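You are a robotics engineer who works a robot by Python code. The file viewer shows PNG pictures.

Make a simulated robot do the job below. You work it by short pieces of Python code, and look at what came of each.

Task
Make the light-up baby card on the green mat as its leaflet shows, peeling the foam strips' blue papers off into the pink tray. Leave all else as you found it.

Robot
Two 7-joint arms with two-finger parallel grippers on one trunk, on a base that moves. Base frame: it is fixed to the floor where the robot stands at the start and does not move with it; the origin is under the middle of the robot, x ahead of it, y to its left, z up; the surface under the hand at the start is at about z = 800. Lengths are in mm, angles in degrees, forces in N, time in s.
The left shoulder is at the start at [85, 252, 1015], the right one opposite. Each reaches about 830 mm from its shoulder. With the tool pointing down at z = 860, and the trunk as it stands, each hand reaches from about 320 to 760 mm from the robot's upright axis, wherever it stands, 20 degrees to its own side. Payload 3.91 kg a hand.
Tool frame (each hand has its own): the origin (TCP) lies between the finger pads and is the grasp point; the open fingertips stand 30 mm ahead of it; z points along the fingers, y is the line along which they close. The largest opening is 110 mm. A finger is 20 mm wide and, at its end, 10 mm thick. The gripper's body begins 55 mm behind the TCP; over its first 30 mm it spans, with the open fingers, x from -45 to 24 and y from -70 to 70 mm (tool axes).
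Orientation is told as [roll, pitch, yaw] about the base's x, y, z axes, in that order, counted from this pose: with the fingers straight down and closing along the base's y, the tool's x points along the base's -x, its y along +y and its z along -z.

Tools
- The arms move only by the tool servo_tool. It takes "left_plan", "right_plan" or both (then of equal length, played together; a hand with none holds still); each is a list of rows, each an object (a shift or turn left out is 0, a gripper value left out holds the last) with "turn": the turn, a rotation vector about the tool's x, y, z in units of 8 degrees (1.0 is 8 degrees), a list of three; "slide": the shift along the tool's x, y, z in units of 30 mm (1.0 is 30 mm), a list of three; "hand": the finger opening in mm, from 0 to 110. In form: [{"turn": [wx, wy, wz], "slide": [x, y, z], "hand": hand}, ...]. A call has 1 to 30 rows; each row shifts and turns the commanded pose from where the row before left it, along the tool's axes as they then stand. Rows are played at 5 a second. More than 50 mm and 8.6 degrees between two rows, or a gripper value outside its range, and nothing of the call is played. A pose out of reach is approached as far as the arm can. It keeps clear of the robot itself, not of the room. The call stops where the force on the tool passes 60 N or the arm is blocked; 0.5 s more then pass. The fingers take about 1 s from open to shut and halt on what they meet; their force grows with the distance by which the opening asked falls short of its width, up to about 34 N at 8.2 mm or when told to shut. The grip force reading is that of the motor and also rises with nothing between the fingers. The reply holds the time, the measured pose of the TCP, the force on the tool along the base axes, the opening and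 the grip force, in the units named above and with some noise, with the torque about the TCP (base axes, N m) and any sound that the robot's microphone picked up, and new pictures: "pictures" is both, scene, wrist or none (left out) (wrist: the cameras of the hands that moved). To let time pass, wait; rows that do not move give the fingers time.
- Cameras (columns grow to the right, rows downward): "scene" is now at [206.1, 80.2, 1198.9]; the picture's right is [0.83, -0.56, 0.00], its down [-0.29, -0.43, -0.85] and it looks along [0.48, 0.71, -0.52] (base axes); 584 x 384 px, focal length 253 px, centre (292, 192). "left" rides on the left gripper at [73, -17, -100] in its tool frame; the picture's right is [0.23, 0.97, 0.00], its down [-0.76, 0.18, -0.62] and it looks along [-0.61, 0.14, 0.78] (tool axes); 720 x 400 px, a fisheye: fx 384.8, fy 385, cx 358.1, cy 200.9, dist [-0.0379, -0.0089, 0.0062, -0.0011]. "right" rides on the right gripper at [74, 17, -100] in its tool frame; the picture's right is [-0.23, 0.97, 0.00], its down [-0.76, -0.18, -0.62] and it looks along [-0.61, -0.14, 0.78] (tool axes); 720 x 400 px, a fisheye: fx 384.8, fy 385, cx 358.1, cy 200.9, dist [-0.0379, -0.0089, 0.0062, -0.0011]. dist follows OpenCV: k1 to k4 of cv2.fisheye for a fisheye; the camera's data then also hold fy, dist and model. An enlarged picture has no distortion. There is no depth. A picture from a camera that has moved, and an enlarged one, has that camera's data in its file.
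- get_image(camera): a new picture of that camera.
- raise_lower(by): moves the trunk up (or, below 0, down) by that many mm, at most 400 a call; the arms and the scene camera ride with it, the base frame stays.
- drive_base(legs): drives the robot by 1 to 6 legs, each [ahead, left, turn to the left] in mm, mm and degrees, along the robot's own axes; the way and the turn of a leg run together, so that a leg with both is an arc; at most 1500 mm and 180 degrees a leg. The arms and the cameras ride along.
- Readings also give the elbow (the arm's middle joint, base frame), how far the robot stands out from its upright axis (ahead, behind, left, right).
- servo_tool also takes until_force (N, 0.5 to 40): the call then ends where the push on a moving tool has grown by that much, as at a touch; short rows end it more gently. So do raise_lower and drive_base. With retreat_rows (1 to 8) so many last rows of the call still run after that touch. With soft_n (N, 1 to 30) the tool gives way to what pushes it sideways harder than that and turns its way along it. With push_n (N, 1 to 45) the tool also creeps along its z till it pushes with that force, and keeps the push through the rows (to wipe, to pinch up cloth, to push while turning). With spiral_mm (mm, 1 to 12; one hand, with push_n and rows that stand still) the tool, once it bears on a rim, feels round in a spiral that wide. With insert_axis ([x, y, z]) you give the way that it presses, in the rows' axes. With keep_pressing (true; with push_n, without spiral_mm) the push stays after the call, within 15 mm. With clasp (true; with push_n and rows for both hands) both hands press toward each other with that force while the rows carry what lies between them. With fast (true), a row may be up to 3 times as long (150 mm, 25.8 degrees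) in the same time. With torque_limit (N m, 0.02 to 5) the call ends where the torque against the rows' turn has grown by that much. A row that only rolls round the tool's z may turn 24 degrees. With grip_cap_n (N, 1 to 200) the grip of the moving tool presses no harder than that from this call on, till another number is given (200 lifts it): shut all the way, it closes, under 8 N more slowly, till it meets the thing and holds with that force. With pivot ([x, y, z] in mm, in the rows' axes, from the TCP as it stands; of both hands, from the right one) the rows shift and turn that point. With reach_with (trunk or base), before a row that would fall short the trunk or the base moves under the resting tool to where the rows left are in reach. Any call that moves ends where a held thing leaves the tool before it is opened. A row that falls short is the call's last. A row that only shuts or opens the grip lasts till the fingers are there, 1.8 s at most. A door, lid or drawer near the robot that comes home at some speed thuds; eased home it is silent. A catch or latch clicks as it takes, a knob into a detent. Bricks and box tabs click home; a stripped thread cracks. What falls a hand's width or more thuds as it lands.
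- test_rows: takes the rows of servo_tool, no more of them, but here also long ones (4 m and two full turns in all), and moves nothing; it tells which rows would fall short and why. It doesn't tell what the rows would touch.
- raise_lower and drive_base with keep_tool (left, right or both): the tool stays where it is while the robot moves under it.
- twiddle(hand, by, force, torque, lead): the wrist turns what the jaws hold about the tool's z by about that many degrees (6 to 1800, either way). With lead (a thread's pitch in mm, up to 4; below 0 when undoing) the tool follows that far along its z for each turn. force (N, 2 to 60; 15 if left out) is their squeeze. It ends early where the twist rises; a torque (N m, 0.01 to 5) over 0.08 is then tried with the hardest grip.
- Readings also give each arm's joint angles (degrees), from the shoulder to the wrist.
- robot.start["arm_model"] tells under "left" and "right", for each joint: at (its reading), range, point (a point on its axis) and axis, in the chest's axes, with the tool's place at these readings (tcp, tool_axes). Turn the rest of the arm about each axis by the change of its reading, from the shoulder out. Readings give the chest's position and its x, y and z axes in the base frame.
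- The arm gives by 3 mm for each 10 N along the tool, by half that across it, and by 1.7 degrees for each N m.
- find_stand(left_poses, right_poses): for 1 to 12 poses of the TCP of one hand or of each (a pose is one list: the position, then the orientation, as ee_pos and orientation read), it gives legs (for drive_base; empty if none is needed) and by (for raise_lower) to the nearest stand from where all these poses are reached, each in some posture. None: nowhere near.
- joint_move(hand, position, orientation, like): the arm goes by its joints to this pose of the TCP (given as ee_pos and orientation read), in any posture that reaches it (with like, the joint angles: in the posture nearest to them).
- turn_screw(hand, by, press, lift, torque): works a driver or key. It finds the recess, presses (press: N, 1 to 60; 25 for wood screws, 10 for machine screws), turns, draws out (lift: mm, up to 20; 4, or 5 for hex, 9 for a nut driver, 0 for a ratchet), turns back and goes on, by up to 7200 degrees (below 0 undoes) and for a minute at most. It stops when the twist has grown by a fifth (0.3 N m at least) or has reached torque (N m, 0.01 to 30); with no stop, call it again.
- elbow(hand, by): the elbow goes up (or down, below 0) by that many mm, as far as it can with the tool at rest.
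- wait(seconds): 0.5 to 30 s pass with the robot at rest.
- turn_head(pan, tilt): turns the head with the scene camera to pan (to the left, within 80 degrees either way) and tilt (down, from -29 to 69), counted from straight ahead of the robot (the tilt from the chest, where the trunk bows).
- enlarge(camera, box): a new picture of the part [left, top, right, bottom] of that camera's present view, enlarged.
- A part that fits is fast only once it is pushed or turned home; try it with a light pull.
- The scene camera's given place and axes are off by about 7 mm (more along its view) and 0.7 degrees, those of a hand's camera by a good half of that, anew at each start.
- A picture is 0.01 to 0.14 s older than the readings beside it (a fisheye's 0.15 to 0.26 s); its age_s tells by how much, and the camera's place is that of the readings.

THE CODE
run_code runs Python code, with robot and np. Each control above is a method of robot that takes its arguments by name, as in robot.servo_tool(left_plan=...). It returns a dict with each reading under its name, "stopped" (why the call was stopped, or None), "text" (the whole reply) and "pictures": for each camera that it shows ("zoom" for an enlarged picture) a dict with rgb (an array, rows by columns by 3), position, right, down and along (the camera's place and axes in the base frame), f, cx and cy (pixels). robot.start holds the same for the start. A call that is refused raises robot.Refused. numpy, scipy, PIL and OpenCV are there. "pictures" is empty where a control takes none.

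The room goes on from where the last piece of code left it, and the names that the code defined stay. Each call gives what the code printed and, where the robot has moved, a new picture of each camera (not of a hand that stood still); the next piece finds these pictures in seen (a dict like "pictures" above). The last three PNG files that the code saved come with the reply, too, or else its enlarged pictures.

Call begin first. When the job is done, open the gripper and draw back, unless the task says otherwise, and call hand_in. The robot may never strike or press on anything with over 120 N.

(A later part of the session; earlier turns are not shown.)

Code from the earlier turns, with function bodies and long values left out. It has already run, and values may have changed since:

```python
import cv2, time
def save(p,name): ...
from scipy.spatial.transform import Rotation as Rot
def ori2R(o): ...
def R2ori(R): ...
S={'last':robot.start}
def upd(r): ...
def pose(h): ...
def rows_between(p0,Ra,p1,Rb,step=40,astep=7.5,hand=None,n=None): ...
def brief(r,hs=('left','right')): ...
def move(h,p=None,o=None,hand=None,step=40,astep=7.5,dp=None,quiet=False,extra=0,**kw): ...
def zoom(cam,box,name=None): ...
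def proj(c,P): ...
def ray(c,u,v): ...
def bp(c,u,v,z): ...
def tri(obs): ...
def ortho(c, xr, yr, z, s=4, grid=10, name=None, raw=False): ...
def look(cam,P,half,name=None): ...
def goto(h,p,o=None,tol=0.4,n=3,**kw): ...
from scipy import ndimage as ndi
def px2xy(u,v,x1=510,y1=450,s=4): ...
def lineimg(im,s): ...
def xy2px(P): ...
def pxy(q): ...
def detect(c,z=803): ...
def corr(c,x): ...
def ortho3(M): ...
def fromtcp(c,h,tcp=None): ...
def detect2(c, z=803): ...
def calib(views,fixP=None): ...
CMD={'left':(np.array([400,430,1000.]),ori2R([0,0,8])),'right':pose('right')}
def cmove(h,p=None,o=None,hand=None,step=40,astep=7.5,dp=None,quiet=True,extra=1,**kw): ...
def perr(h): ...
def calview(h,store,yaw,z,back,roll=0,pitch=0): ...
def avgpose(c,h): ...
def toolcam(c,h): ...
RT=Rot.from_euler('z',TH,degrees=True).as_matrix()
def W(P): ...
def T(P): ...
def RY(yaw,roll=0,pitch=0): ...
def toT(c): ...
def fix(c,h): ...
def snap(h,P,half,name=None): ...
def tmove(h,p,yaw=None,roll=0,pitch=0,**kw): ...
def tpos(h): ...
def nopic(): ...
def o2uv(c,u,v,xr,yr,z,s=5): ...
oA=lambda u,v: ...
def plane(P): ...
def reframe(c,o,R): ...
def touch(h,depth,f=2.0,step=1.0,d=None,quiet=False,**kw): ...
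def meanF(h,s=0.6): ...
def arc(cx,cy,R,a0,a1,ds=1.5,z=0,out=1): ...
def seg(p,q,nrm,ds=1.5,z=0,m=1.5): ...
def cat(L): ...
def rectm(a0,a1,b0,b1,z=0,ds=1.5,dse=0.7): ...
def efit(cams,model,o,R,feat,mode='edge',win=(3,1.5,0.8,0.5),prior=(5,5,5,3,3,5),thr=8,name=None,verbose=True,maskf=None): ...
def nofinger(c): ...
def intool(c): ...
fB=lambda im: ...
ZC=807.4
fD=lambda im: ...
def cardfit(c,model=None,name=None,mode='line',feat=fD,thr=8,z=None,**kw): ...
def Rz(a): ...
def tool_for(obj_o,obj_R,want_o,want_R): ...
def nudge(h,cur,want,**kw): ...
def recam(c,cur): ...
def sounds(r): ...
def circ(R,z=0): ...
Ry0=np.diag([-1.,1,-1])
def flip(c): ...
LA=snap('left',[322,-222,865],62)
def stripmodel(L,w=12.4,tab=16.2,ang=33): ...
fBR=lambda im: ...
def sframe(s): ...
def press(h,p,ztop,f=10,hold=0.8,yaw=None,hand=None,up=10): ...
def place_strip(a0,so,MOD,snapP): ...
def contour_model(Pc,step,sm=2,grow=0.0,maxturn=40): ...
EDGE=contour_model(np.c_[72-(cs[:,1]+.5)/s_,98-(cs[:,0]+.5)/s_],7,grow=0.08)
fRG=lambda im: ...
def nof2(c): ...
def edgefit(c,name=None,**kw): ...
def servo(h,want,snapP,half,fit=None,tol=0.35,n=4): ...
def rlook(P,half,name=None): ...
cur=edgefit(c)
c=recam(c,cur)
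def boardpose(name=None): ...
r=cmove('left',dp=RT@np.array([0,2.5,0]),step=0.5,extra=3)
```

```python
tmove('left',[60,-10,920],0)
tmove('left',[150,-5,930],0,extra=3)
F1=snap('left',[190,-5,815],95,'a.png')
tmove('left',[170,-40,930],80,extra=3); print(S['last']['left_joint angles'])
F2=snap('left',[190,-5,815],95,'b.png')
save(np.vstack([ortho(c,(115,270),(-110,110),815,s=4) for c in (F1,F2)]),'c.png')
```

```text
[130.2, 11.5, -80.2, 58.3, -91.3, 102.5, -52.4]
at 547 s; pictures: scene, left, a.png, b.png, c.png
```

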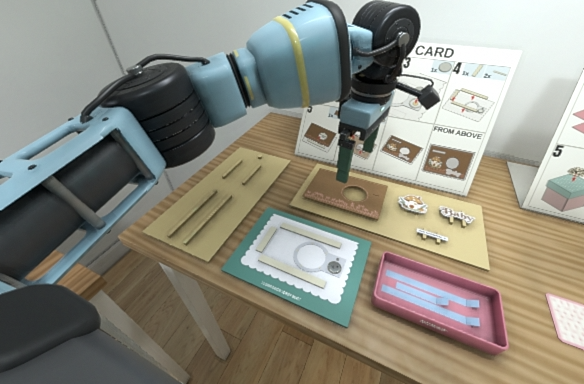

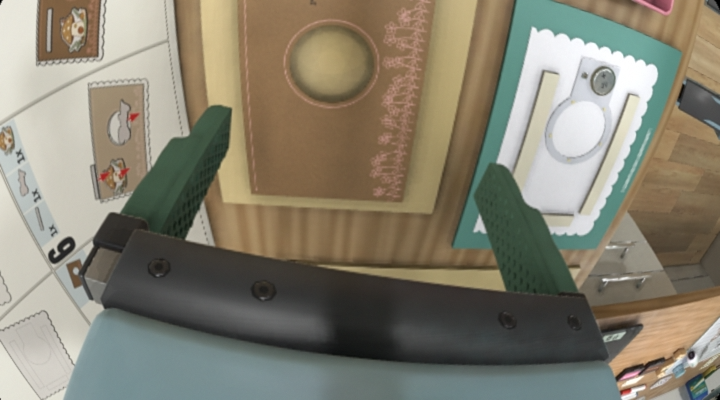

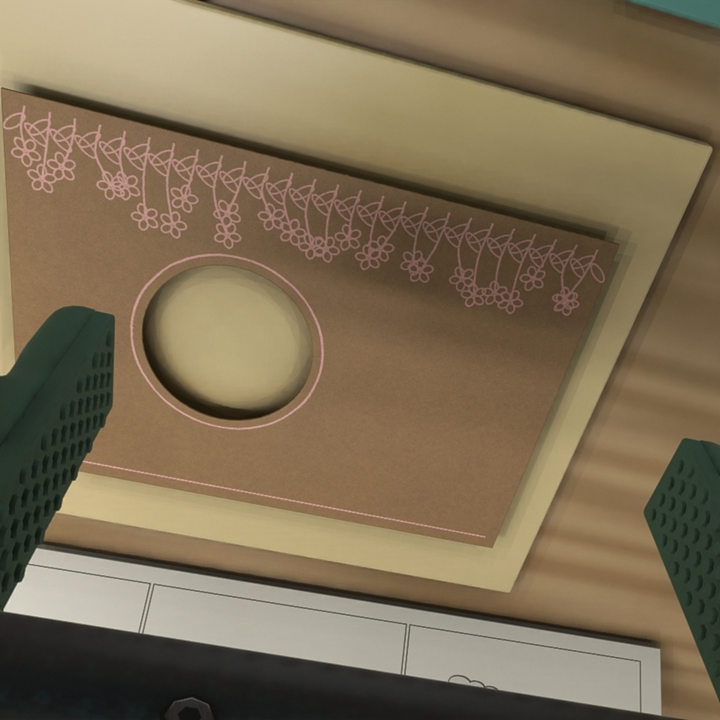

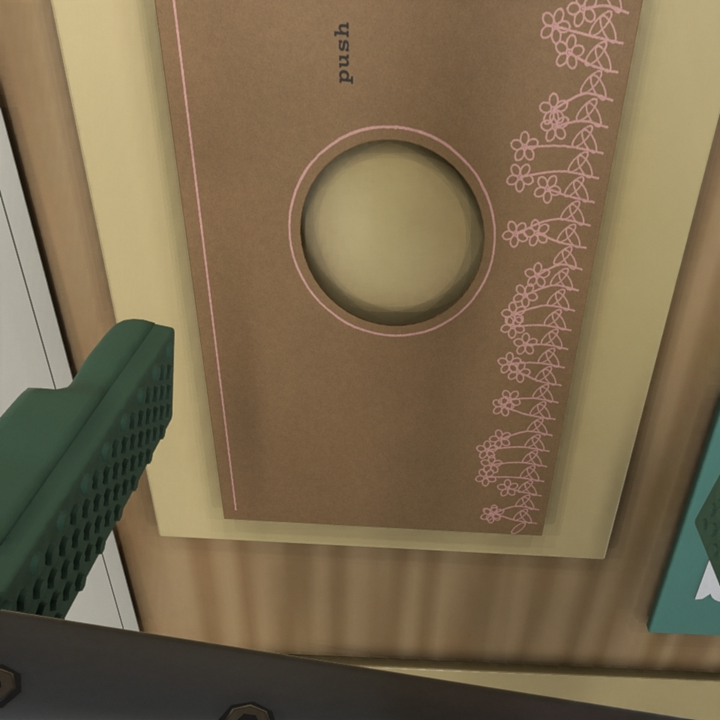

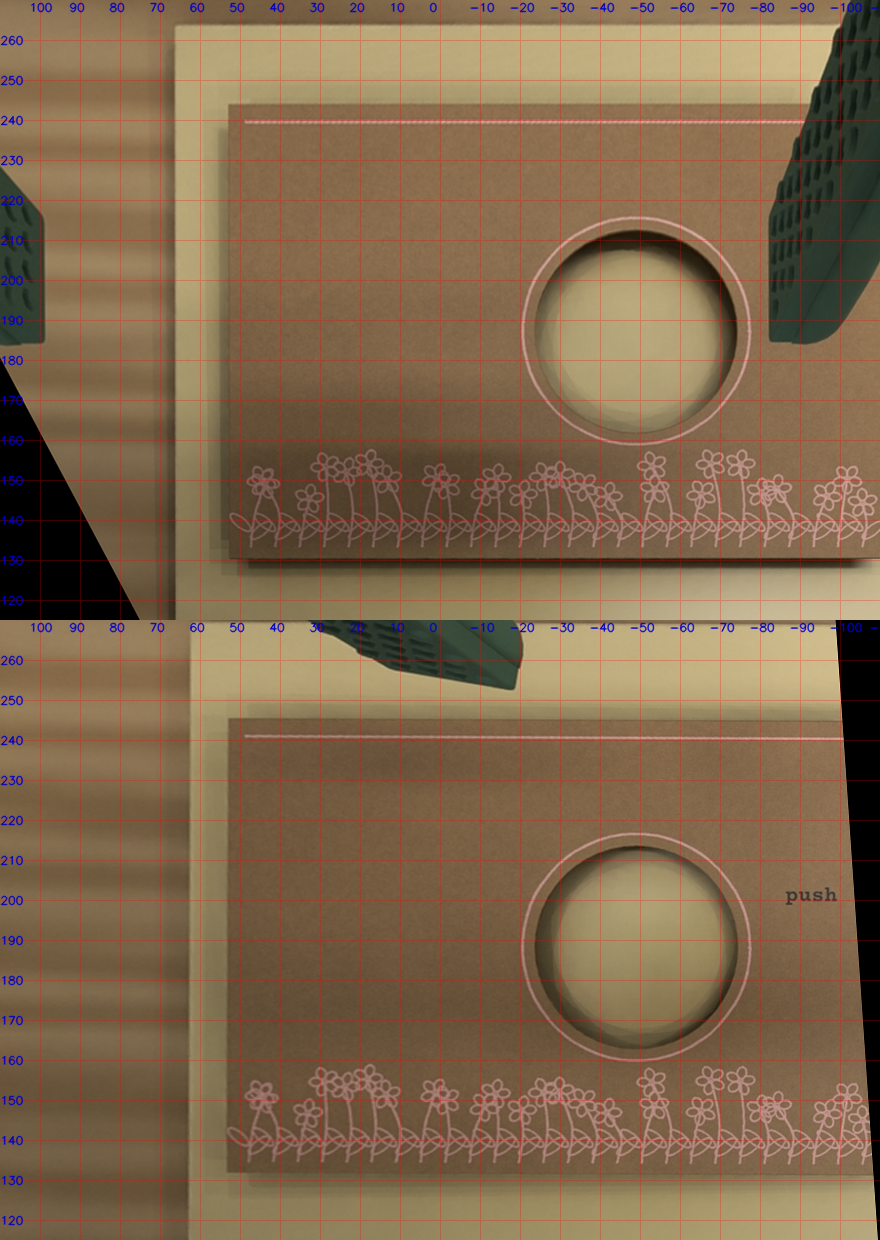

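```python
FR_E=cat([rectm(-57,57,-62.6,102.1,ds=2),arc(0,0,25.4,0,358,ds=1,out=-1)])   # origin = hole centre
FR_L=cat([arc(0,0,28.4,0,358,ds=1),seg((52.6,-55),(52.6,96),(1,0),ds=2)])
fR=lambda im: im[...,0]
for c in (F1,F2):
    print(efit(c,FR_L,[187.7,-49,815.2],np.eye(3),fR,mode='line',prior=(3,3,2,.05,.05,2),maskf=nofinger)[0])
    print(efit(c,FR_E,[187.7,-49,815.2],np.eye(3),fRG,prior=(3,3,2,.05,.05,2),maskf=nofinger,thr=10,name='a.png')[0])
tmove('left',[187.7,13.7,890],0,hand=92)
tmove('left',[187.7,13.7,853],0,step=10,extra=3); print(S['last']['left_joint angles'],S['last']['left_finger_gap'])
c=snap('left',[187.7,-15,815],85)
o1,R1=efit(c,FR_L,[187.7,-49,815.2],np.eye(3),fR,mode='line',prior=(3,3,2,.05,.05,2),maskf=nofinger); print((c['tp']-o1)@R1)
o2,R2=efit(c,FR_E,[187.7,-49,815.2],np.eye(3),fRG,prior=(3,3,2,.05,.05,2),maskf=nofinger,thr=10,name='b.png'); print((c['tp']-o2)@R2)
```

```text
efit n [245] of 252 med 0.024 x [-0.23  0.08 -0.39 -0.    0.29  0.02]
[187.46666095 -48.92483263 814.80520232]
efit n [292] of 436 med 0.056 x [-0.37  0.28 -0.97 -0.02 -0.49 -0.01]
[187.33101647 -48.72267282 814.23294199]
efit n [250] of 252 med 0.031 x [ 0.36  0.25 -1.    1.    0.01  0.05]
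[188.05605434 -48.74755158 814.2014983 ]
efit n [301] of 436 med 0.042 x [ 0.41  0.61 -0.81  0.02  0.01 -0.2 ]
[188.10713712 -48.39473823 814.39184906]
[123.6, 18.0, -82.9, 59.9, -94.4, 95.5, -138.2] 91.8
efit n [200] of 252 med 0.03 x [-0.09  0.5  -0.48 -0.01  0.28 -0.01]
[ 0.5152385  62.70725852 38.47814294]
efit n [313] of 436 med 0.074 x [-0.27  0.55 -0.87  0.15 -0.23  0.09]
[ 1.14509843 62.7635887  38.68762761]
at 552 s; pictures: scene, left, a.png, b.png
```

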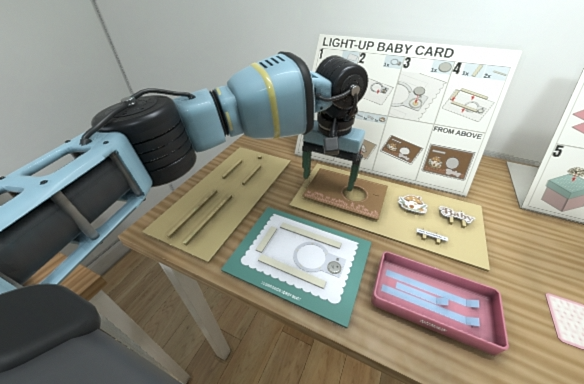

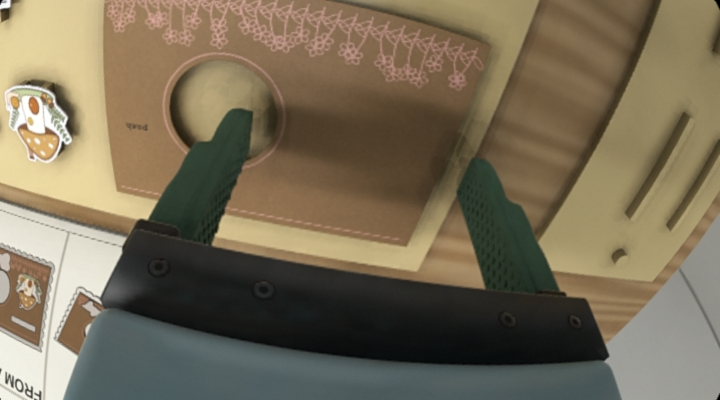

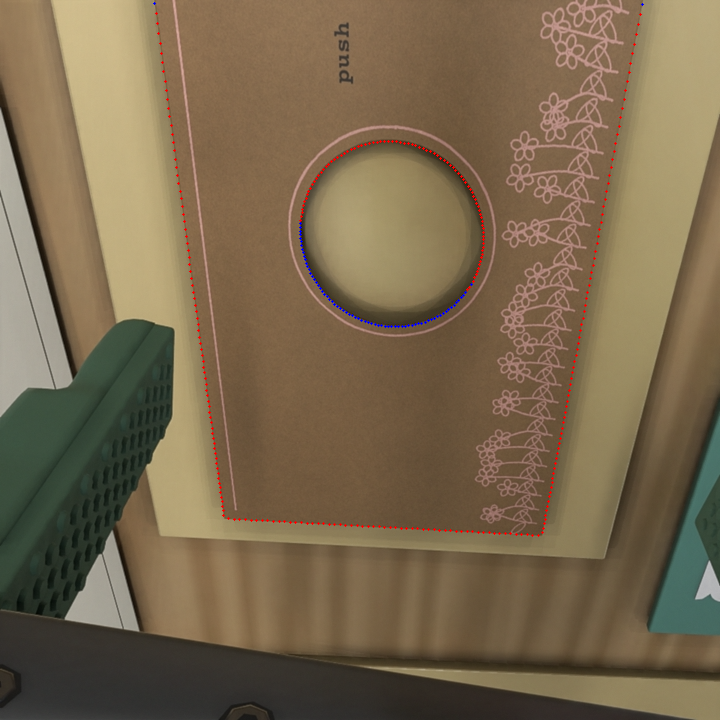

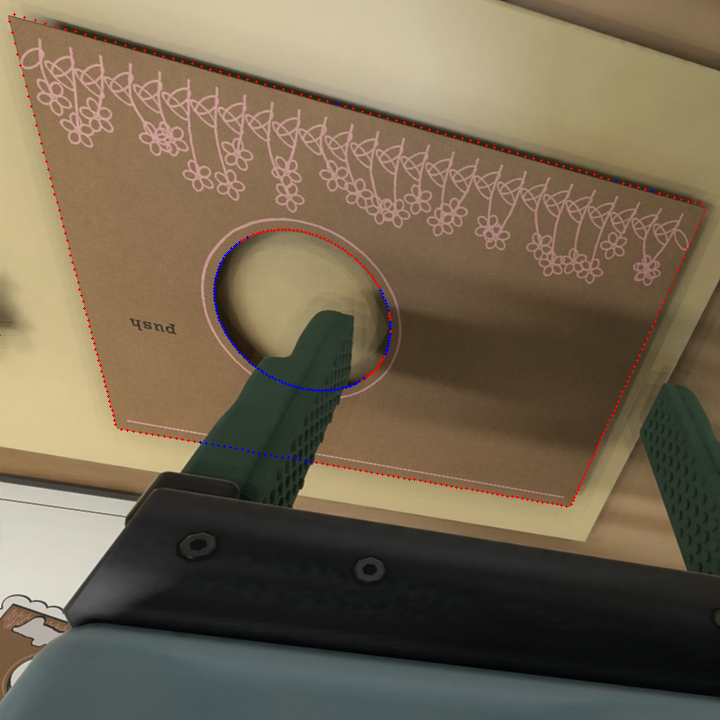

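```python
R1f=Rz(np.degrees(np.arctan2(R1[1,0],R1[0,0])))
nudge('left',(c['tp'],c['tR']),(o1+R1f@np.array([0,62.7,33.0]),R1f@Ry0),step=3,extra=1)
r=touch('left',5.2,2,0.6)
c=snap('left',[187.7,-15,815],85)
o2,R2=efit(c,FR_L,o1,R1f,fR,mode='line',prior=(3,3,2,.05,.05,2),maskf=nofinger); t=(c['tp']-o2)@R2; print(t)
if abs(t[2]-27.8)>0.6: cmove('left',dp=[0,0,27.8-t[2]],extra=2)
r=cmove('left',hand=60,grip_cap_n=6,extra=8,quiet=False)
r=cmove('left',dp=[0,0,4],step=2,extra=2,quiet=False)
r=cmove('left',dp=[0,0,18],step=4,extra=2,quiet=False)
c=snap('left',[187.7,-15,837],88)
fo,fRr=efit(intool(c),FR_L,[0,-62.7,27.8],Ry0,fR,mode='line',prior=(3,3,2,2,2,2),maskf=nofinger); print(fo)
fo2,fRr2=efit(intool(c),FR_E,[0,-62.7,27.8],Ry0,fRG,prior=(3,3,2,2,2,2),maskf=nofinger,thr=10,name='b.png'); print(fo2)
```

```text
touch left [188.6  12.7 843.6] F [-0.2, 0.1, 0.2] T [0.0, 0.02, -0.02] gap 91.8 stop None []
efit n [201] of 252 med 0.028 x [-0.19 -0.64 -1.44 -0.01  0.24  0.12]
[ 0.37415865 62.67179326 29.63932067]
t=558.2 stop=None
 left p=[600.3, 383.3, 842.0] o=[0.3, 0.1, 8.5] F=[0.5, -0.4, -0.4] T=[0.01, 0.01, 0.01] gap=79.0 gf=7.4
  | left joints allow a turn about the tool's z of: [30.0, -310.0]
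t=559.1 stop=None
 left p=[600.1, 383.2, 845.0] o=[0.3, 0.1, 8.5] F=[-0.5, 0.5, 0.1] T=[-0.01, 0.02, 0.02] gap=79.0 gf=6.9
  | left joints allow a turn about the tool's z of: [30.0, -310.0]
t=560.6 stop=None
 left p=[598.9, 384.6, 864.1] o=[0.3, 0.1, 8.5] F=[-0.2, 0.2, 0.1] T=[-0.01, 0.05, 0.01] gap=79.0 gf=7.2
  | left joints allow a turn about the tool's z of: [30.0, -310.0]
efit n [184] of 252 med 0.027 x [ 0.38  0.06  1.15 -0.27  0.14 -0.3 ]
[ -0.37686343 -62.64470081  26.65220958]
efit n [179] of 436 med 0.035 x [ 0.46  0.85  0.67 -0.96 -0.12 -0.17]
[ -0.45921777 -61.84570579  27.13456061]
at 561 s; pictures: scene, left, b.png
```

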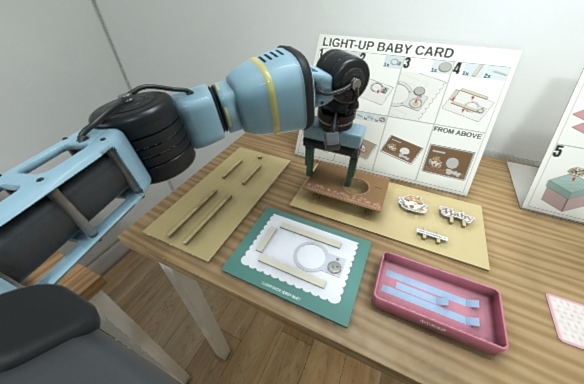

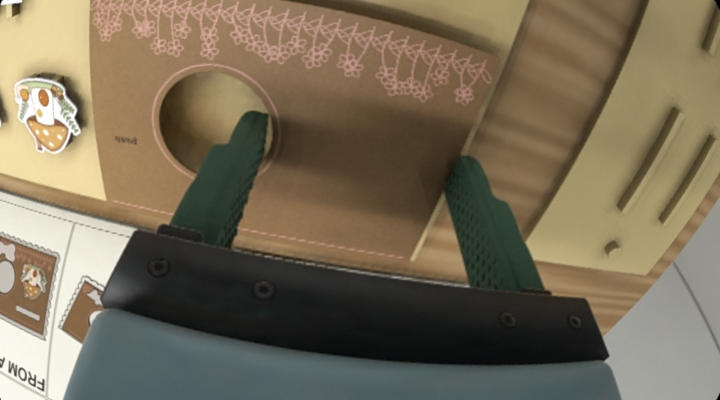

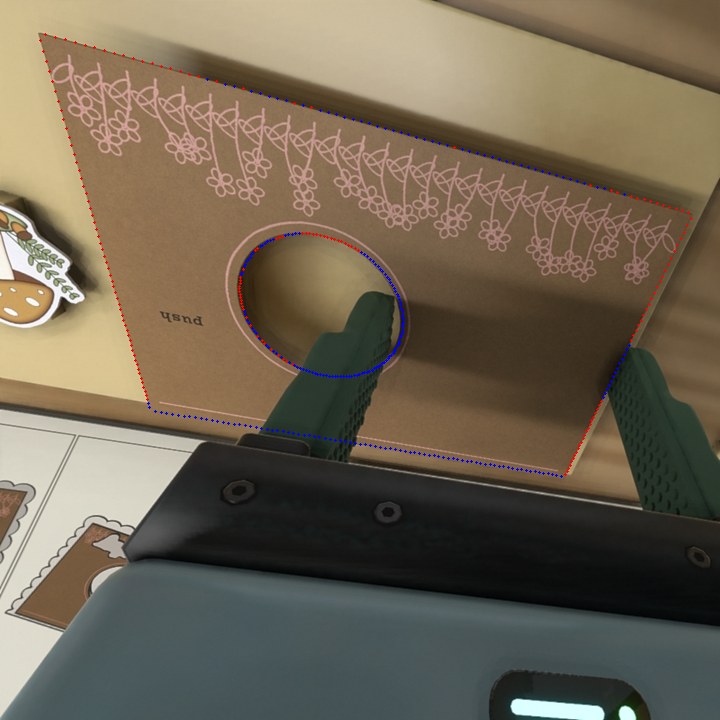

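```python
imL=flip(LA)
src=np.float32([[127.5,159.5],[570,244.5],[524,561],[64.5,460]])
s_=6
def l2p(a,b): return [(98-b)*s_,(72-a)*s_]
HW,HH=82.35,57
dst=np.float32([l2p(HH,HW),l2p(HH,-HW),l2p(-HH,-HW),l2p(-HH,HW)])
Hm=cv2.getPerspectiveTransform(src,dst)
LEAF=cv2.warpPerspective(imL,Hm,(196*s_,144*s_),flags=cv2.INTER_CUBIC)
im=LEAF.copy()
for p in EDGE[0]: cv2.circle(im,tuple(int(v) for v in l2p(*p[:2])),1,(255,0,0),-1)
for p in FR_E[0]+[0,-19.75,0]: cv2.circle(im,tuple(int(v) for v in l2p(*p[:2])),1,(0,255,255),-1)
for p in FR_L[0]+[0,-19.75,0]: cv2.circle(im,tuple(int(v) for v in l2p(*p[:2])),1,(0,0,255),-1)
save(im,'a.png')
```

```text
at 561 s; pictures: a.png
```

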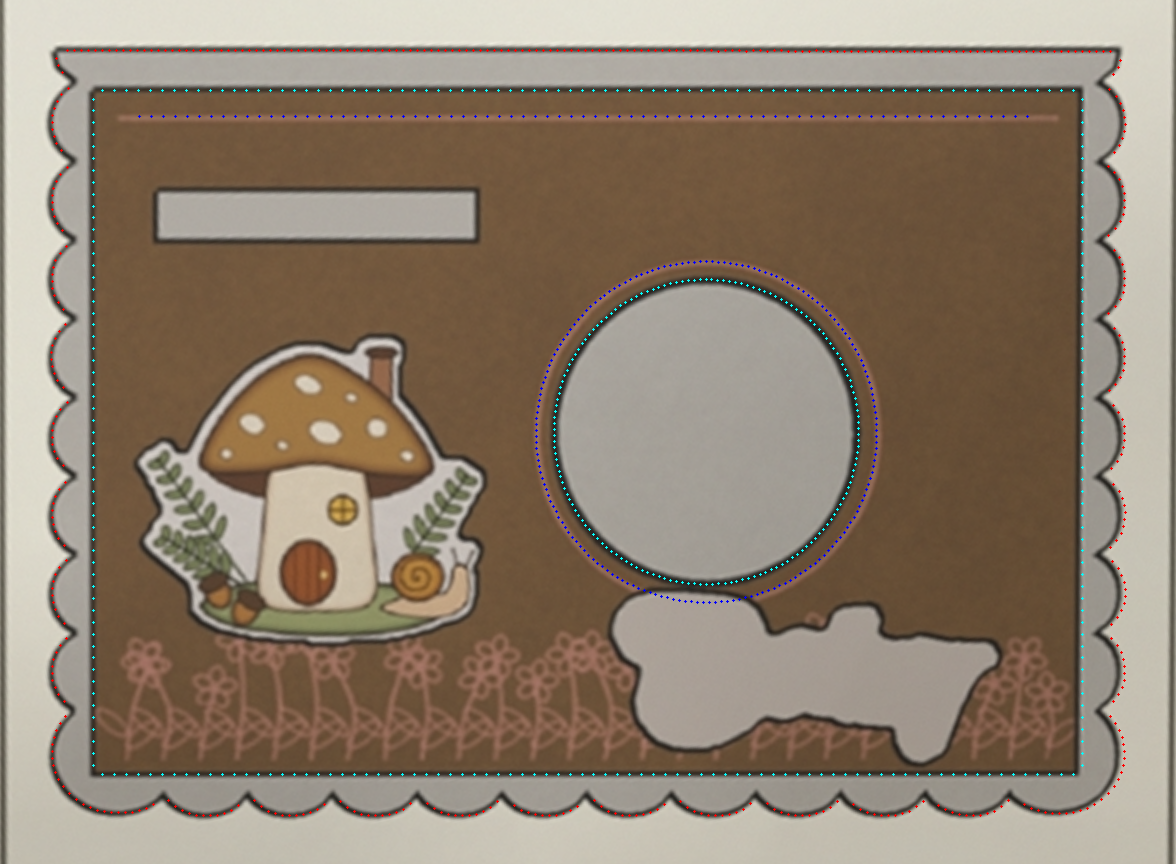

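```python
def polymask(c,P,grow=6):
    m=np.zeros(c['rgb'].shape[:2],np.uint8); cv2.fillPoly(m,[np.round(proj(c,P)).astype(np.int32)],1)
    return ndi.binary_dilation(m,iterations=grow)
FRC=np.array([[57,-62.6,0],[57,102.1,0],[-57,102.1,0],[-57,-62.6,0.]])
def edgefit_front(c,name=None,**kw):
    mf=lambda c: nof2(c)&~polymask(intool(c),fo+FRC@fRr.T)
    return cardfit(c,model=EDGE,mode='edge',feat=fRG,thr=20,maskf=mf,name=name,**kw)
pw,Rw=tool_for(fo,fRr,[0,-19.8,811.7],np.eye(3))
print(pw,R2ori(Rw))
cmove('left',W(pw+[0,0,35]),RT@Rw,step=20)
cmove('left',W(pw+[0,0,9]),step=8,extra=3)
c=snap('left',[-10,10,ZC],105)
fo3,fR3=efit(intool(c),FR_L,fo,fRr,fR,mode='line',prior=(3,3,2,2,2,2),maskf=nofinger); print(fo3)
fo2,fRr2=efit(intool(c),FR_E,fo,fRr,lambda im:-im[...,2],prior=(3,3,2,2,2,2),maskf=nofinger,thr=15,name='b.png',win=(1.5,1,.5)); print(fo2)
cur=edgefit_front(c,name='a.png'); print(cur[0],np.degrees(Rot.from_matrix(Rw@cur[1].T).as_rotvec()))
```

```text
[ -0.77212555  42.71657191 838.64295641] [ 0.26712226 -0.14271035  0.30073969]
efit n [196] of 252 med 0.03 x [ 0.01 -0.01  0.05  0.01  0.    0.  ]
[ -0.39091065 -62.65231454  26.60391777]
efit n [233] of 436 med 0.042 x [ 0.14  0.04 -0.27  0.22 -0.34  0.25]
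[ -0.51293515 -62.60681535  26.92545282]
efit n [140] of 474 med 0.021 x [ 0.47  0.07 -0.87 -0.01 -0.    0.16]
[ -0.86305656  42.04497904 849.39972865] [-0.38506535  0.01943047  0.32432589]
at 565 s; pictures: scene, left, b.png, a.png
```

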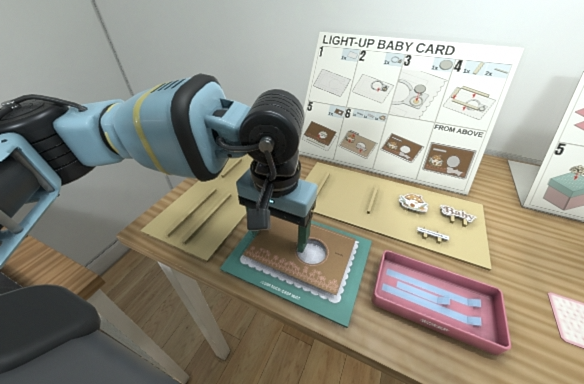

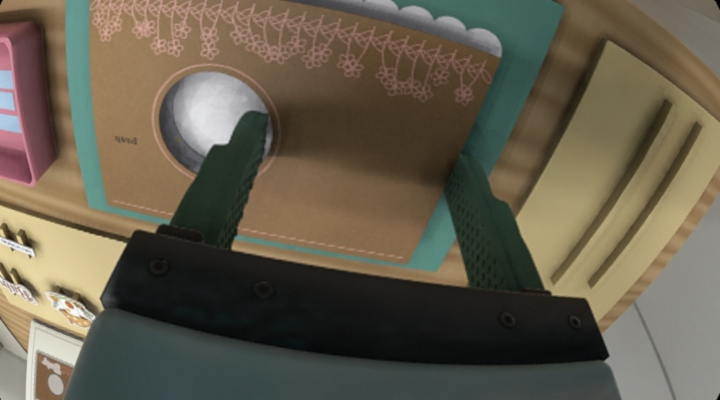

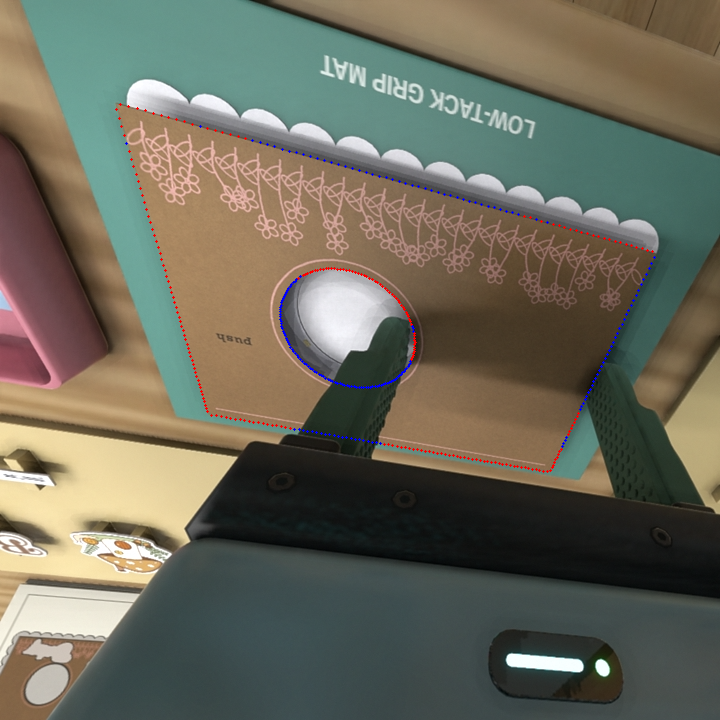

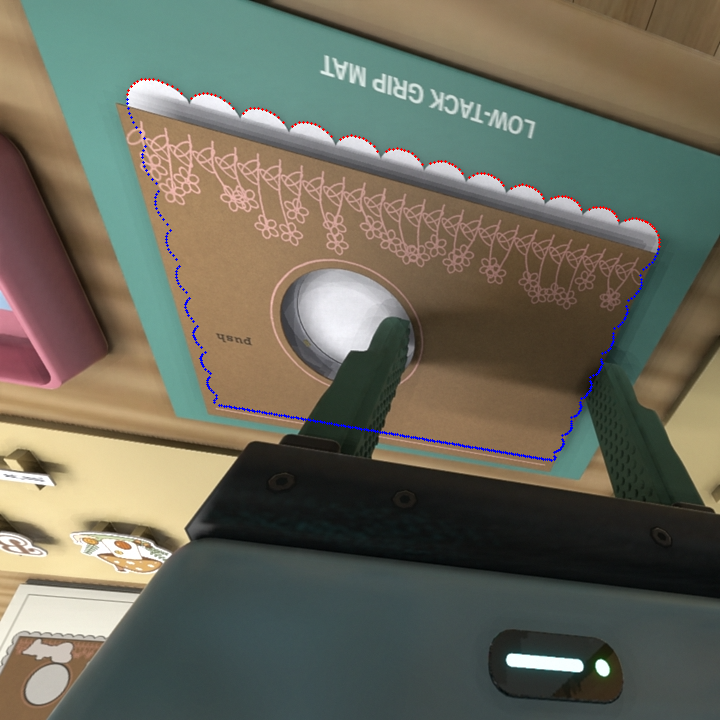

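```python
fo=(fo3+fo2)/2; fRr=ortho3((fR3+fRr2)/2)
pw,Rw=tool_for(fo,fRr,[0,-19.8,811.7],np.eye(3)); print(pw,R2ori(Rw))
cur=servo('left',(pw+[0,0,3.5],Rw),[-10,10,ZC],105,fit=edgefit_front,tol=0.3,n=6)
r=touch('left',7,3,0.5); print(sounds(r))
c=snap('left',[-10,10,ZC],105); cur=edgefit_front(c,name='a.png'); print('hole',cur[0]+cur[1]@fo,np.degrees(Rot.from_matrix(cur[1]@fRr).as_rotvec()))
```

```text
[ -0.6308622   42.75670395 838.63094544] [0.15199931 0.02638827 0.17524858]
 err [ 0.23  0.71 -7.25] [-0.5   0.19  0.2 ]
 err [-0.61  0.14  0.52] [ 0.16 -0.26  0.2 ]
 err [ 0.12 -0.61 -0.75] [-0.18  0.3  -0.34]
 err [0.19 0.68 0.57] [ 0.12 -0.31  0.22]
 err [-0.23 -0.41 -0.5 ] [-0.    0.16 -0.15]
 err [0.67 0.23 0.52] [-0.01  0.09 -0.11]
 err [-0.27 -0.25  0.6 ] [-0.01  0.06 -0.12]
touch left [  0.3  43.1 841.4] F [-1.1, 1.7, 1.6] T [-0.01, 0.02, 0.0] gap 79.0 stop stopped in row 10 (left hand): the force on the tool changed by as much as was asked; the commanded pose now lies on the row's line, as far along as the tool got []
["stopped in row 10 (left hand): the force on the tool changed by as much as was asked; the commanded pose now lies on the row's line, as far along as the tool got"]
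efit n [246] of 474 med 0.023 x [ 0.57 -0.14  1.79 -0.07 -0.24  0.01]
hole [  0.35824212 -19.35579005 812.52540331] [0.05672231 0.16841102 0.14563972]
at 573 s; pictures: scene, left, a.png
```

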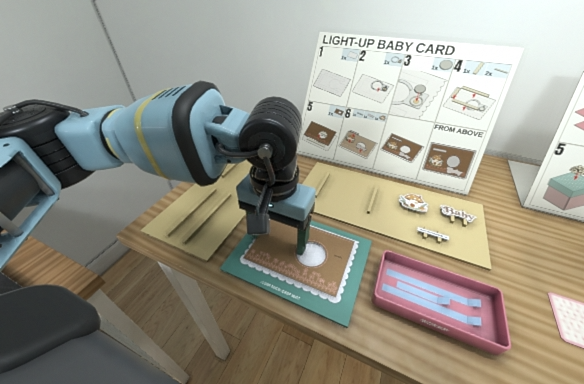

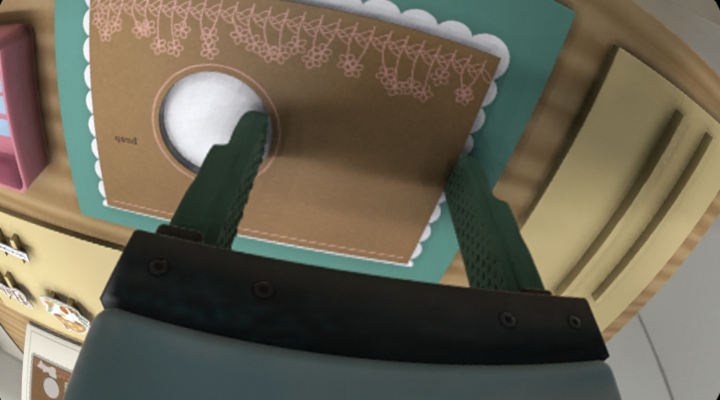

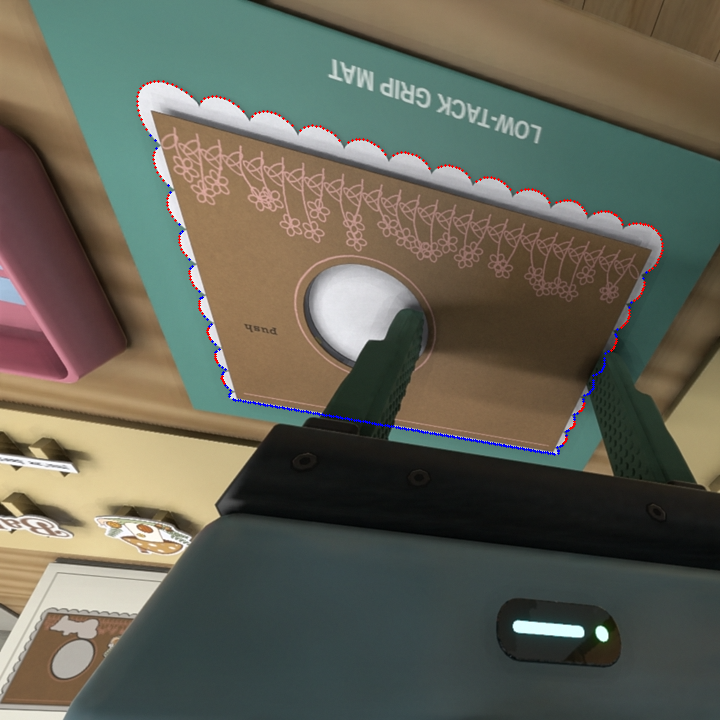

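```python
r=cmove('left',hand=90,extra=5,quiet=False)
cmove('left',dp=[0,0,22],step=5)
tmove('left',[-30,0,915],0,hand=110,extra=4,grip_cap_n=200)
def frontcheck(name=None,P=[0,0,ZC],half=100):
    c=snap('left',P,half)
    mf=lambda c: nof2(c)&~polymask(c,FRC+[0,-19.5,812],grow=8)
    cur=cardfit(c,model=EDGE,mode='edge',feat=fRG,thr=20,maskf=mf); c=recam(c,cur)
    o,R=efit(c,FR_L,[0,-19.5,812],np.eye(3),fR,mode='line',prior=(2,2,1,.05,.05,1),maskf=nofinger)
    o2,R2=efit(c,FR_E,[0,-19.5,812],np.eye(3),lambda im:-im[...,2],prior=(2,2,1,.05,.05,1),maskf=nofinger,thr=15,win=(1.5,1,.5))
    print(np.round(o,2),np.round(o2,2))
    if name: ortho(c,(-72,72),(-98,98),812,s=5,name=name)
    return c
c=frontcheck('a.png')
```

```text
t=574.9 stop=None
 left p=[409.7, 384.9, 841.4] o=[0.3, 0.0, 9.0] F=[0.0, -0.1, -0.5] T=[0.0, -0.02, -0.02] gap=90.1 gf=0.0
  | left joints allow a turn about the tool's z of: [60.0, -280.0]
efit n [262] of 474 med 0.023 x [-0.26 -0.02  0.76 -0.09 -0.14  0.02]
efit n [252] of 252 med 0.031 x [0.15 0.   1.13 0.01 0.5  0.04]
efit n [339] of 436 med 0.032 x [ 0.26  0.21  0.49  0.2  -0.07  0.19]
[  0.15 -19.5  813.13] [  0.26 -19.29 812.49]
at 577 s; pictures: scene, left, a.png
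```

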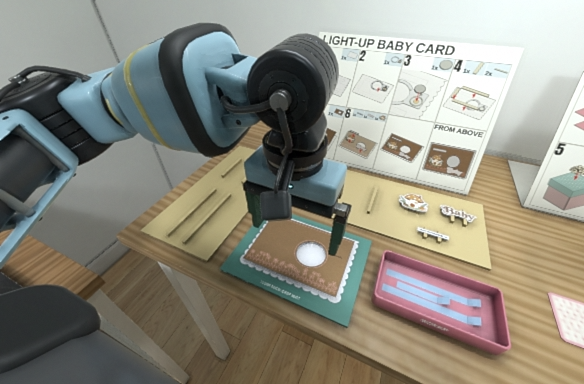

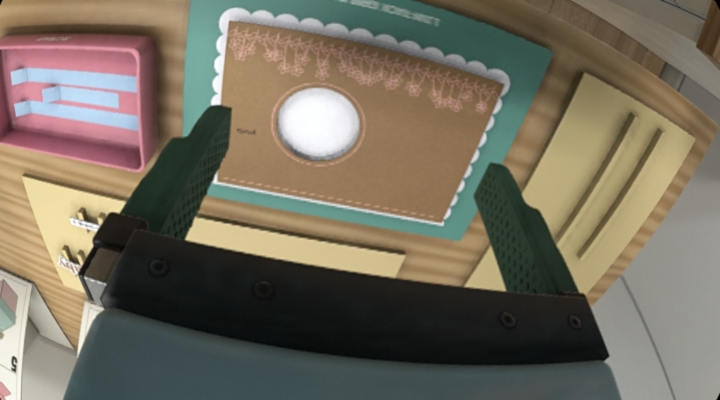

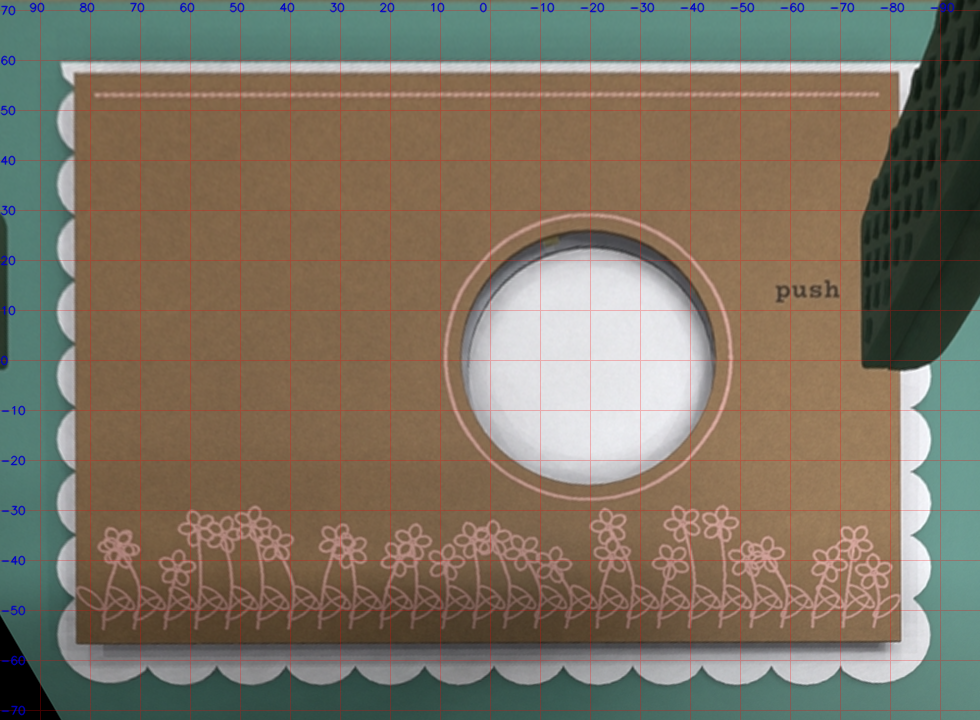

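```python
ZF=812.3
press('left',[0,69],ZF,f=11,yaw=0,hand=0,up=14)
press('left',[41.5,42],ZF,f=11,yaw=90)
for p in ([41.5,0],[41.5,-42],[-41.5,-42],[-41.5,0],[-41.5,42]): press('left',p,ZF,f=11)
tmove('left',[-30,0,915],0,hand=110,extra=4)
c=frontcheck('a.png')
```

```text
press [0, 69] touch [  0.6  68.7 842.7] -> [  0.4  68.9 842.3] [-0.3, 0.52, 8.73] []
press [41.5, 42] touch [ 41.2  42.1 843.5] -> [ 42.6  41.5 841.8] [-0.3, 1.14, 8.14] []
press [41.5, 0] touch [ 42.6  -0.4 842.6] -> [ 40.5  -0.6 842.1] [-1.1, 1.26, 10.34] []
press [41.5, -42] touch [ 42.2 -41.9 842.9] -> [ 41.5 -41.1 842. ] [-0.39, 0.68, 10.39] []
press [-41.5, -42] touch [-42.1 -41.6 841.8] -> [-42.4 -41.4 841.5] [1.17, -0.91, 9.06] []
press [-41.5, 0] touch [-41.5   0.2 842. ] -> [-41.4  -0.1 841.7] [-0.99, 1.43, 11.39] []
press [-41.5, 42] touch [-41.9  42.4 842.6] -> [-42.   42.4 842.2] [-2.11, 3.38, 9.5] []
efit n [253] of 474 med 0.021 x [-0.05 -0.16  0.03 -0.09 -0.22  0.16]
efit n [252] of 252 med 0.027 x [ 0.18 -0.02  1.1   0.01  0.47  0.07]
efit n [343] of 436 med 0.031 x [ 0.25  0.2   0.5   0.2  -0.09  0.21]
[  0.18 -19.52 813.1 ] [  0.25 -19.3  812.5 ]
at 630 s; pictures: scene, a.png
```

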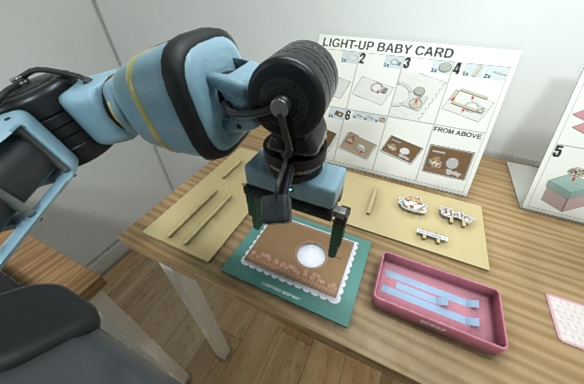

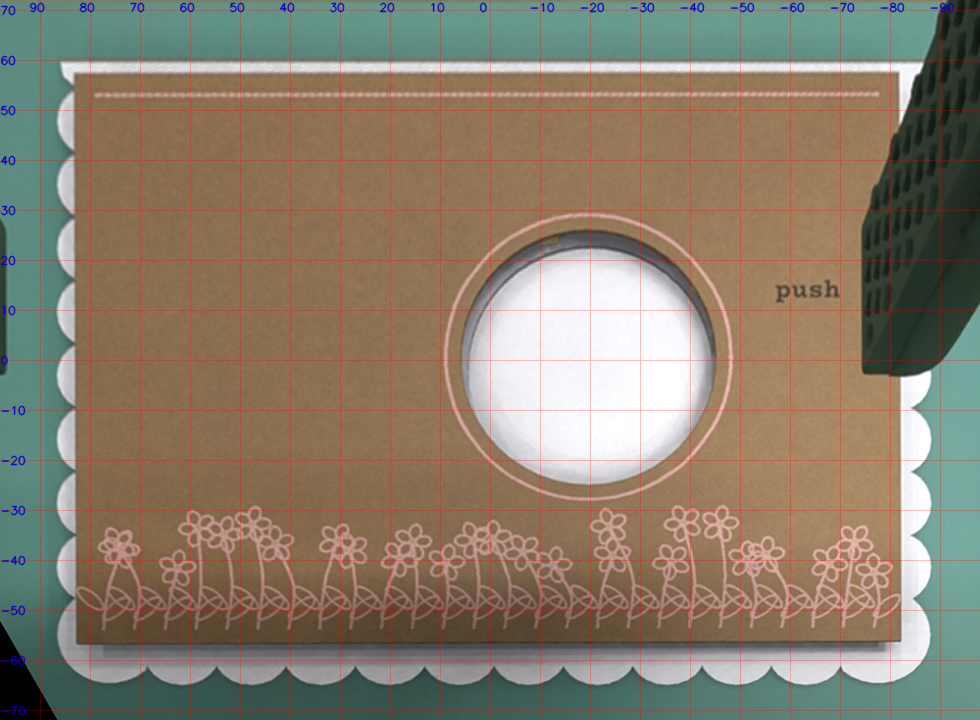

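```python
tmove('left',[140,-195,900],0,extra=3); print(S['last']['left_joint angles'])
K1=snap('left',[190,-205,815],85,'a.png')
ortho(K1,(115,265),(-295,-120),815.5,s=6,name='b.png')
for tgt,yaw in (([222,-240,843],0),([222,-240,843],90),([215,-165,843],0),([150,-215,843],90)):
    rows=rows_between(*CMD['left'],W(tgt),RY(yaw)); print(tgt,yaw,robot.test_rows(left_plan=rows)['text'])
```

```text
[128.8, -10.8, -84.1, 42.0, -91.0, 96.8, -126.6]
[222, -240, 843] 0 left hand would fall short: row 1, 2, 3 (row 1: the arm would meet the robot's body; short by 29.0 mm and 0.0 degrees; no clear posture reaches the last pose from here; it does with the base 200.0 mm ahead and 0.0 to the left; with reach_with the robot looks for a place from which the rows are in reach)
[222, -240, 843] 90 left hand would fall short: row 2, 3, 4, 5, 6, 7, 8, 9, 10, 11, 12 (row 2: the arm would meet the robot's body; short by 9.0 mm and 7.0 degrees; no clear posture reaches the last pose from here; it does with the base 200.0 mm ahead and 0.0 to the left; with reach_with the robot looks for a place from which the rows are in reach)
[215, -165, 843] 0 left hand would fall short: row 1, 2, 3 (row 1: the arm would meet the robot's body; short by 11.0 mm and 0.0 degrees; no clear posture reaches the last pose from here; it does with the base 100.0 mm ahead and 0.0 to the left; it does with the tool turned by [4.0, -30.0, 0.0] degrees about the base axes; with reach_with the robot looks for a place from which the rows are in reach)
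[150, -215, 843] 90 left hand would fall short: row 6, 7, 8, 9, 10, 12 (row 6: the arm would meet the robot's body; short by 2.0 mm and 3.0 degrees; no clear posture reaches the last pose from here; it does with the base 100.0 mm ahead and 0.0 to the left; it does with the tool turned by [2.0, -15.0, 0.0] degrees about the base axes; with reach_with the robot looks for a place from which the rows are in reach)
at 632 s; pictures: scene, left, a.png, b.png
```

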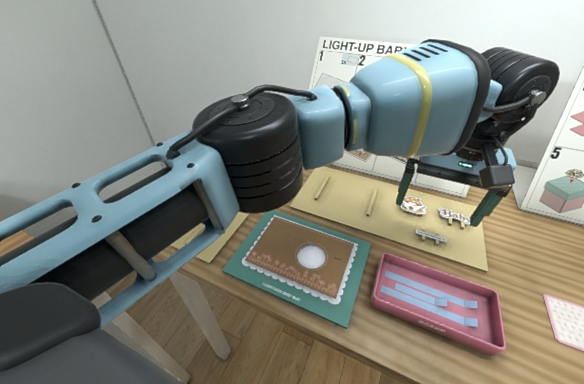

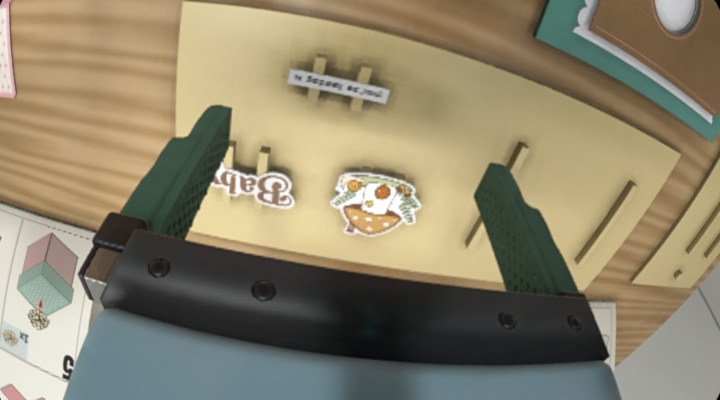

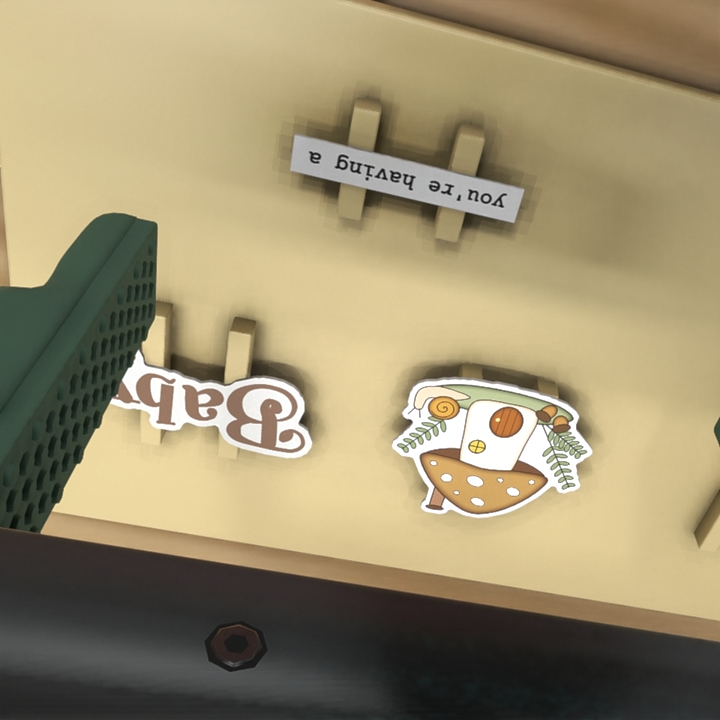

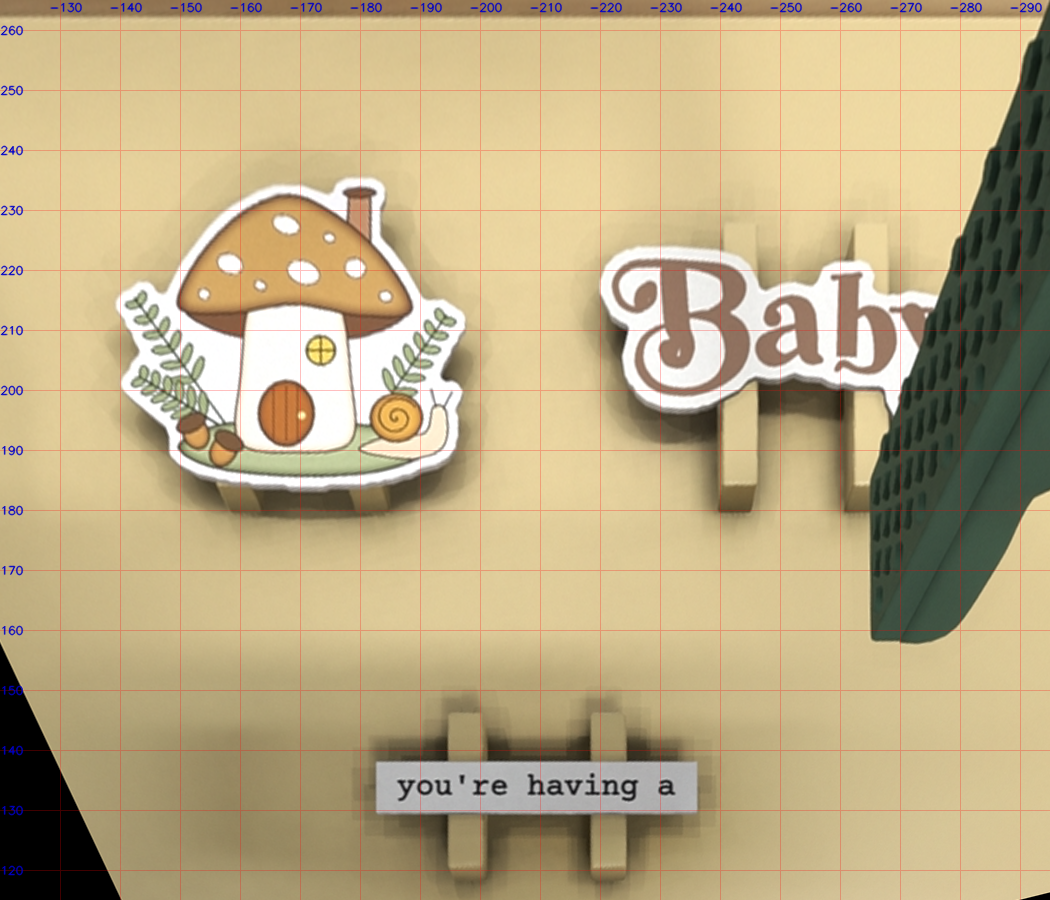

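```python
tmove('left',[20,-120,940],0)
r=upd(robot.turn_head(pan=-75,tilt=35)); save(r['pictures']['scene'],'a.png'); sr=r['pictures']['scene']
r=upd(robot.turn_head(pan=-40,tilt=45)); save(r['pictures']['scene'],'b.png'); sr2=r['pictures']['scene']
print(r['right_elbow'],r['stands out'])
```

```text
[296.3, -348.0, 1057.3] [534.0, 319.0, 364.0, 609.0]
at 637 s; pictures: scene, left, a.png, b.png
```

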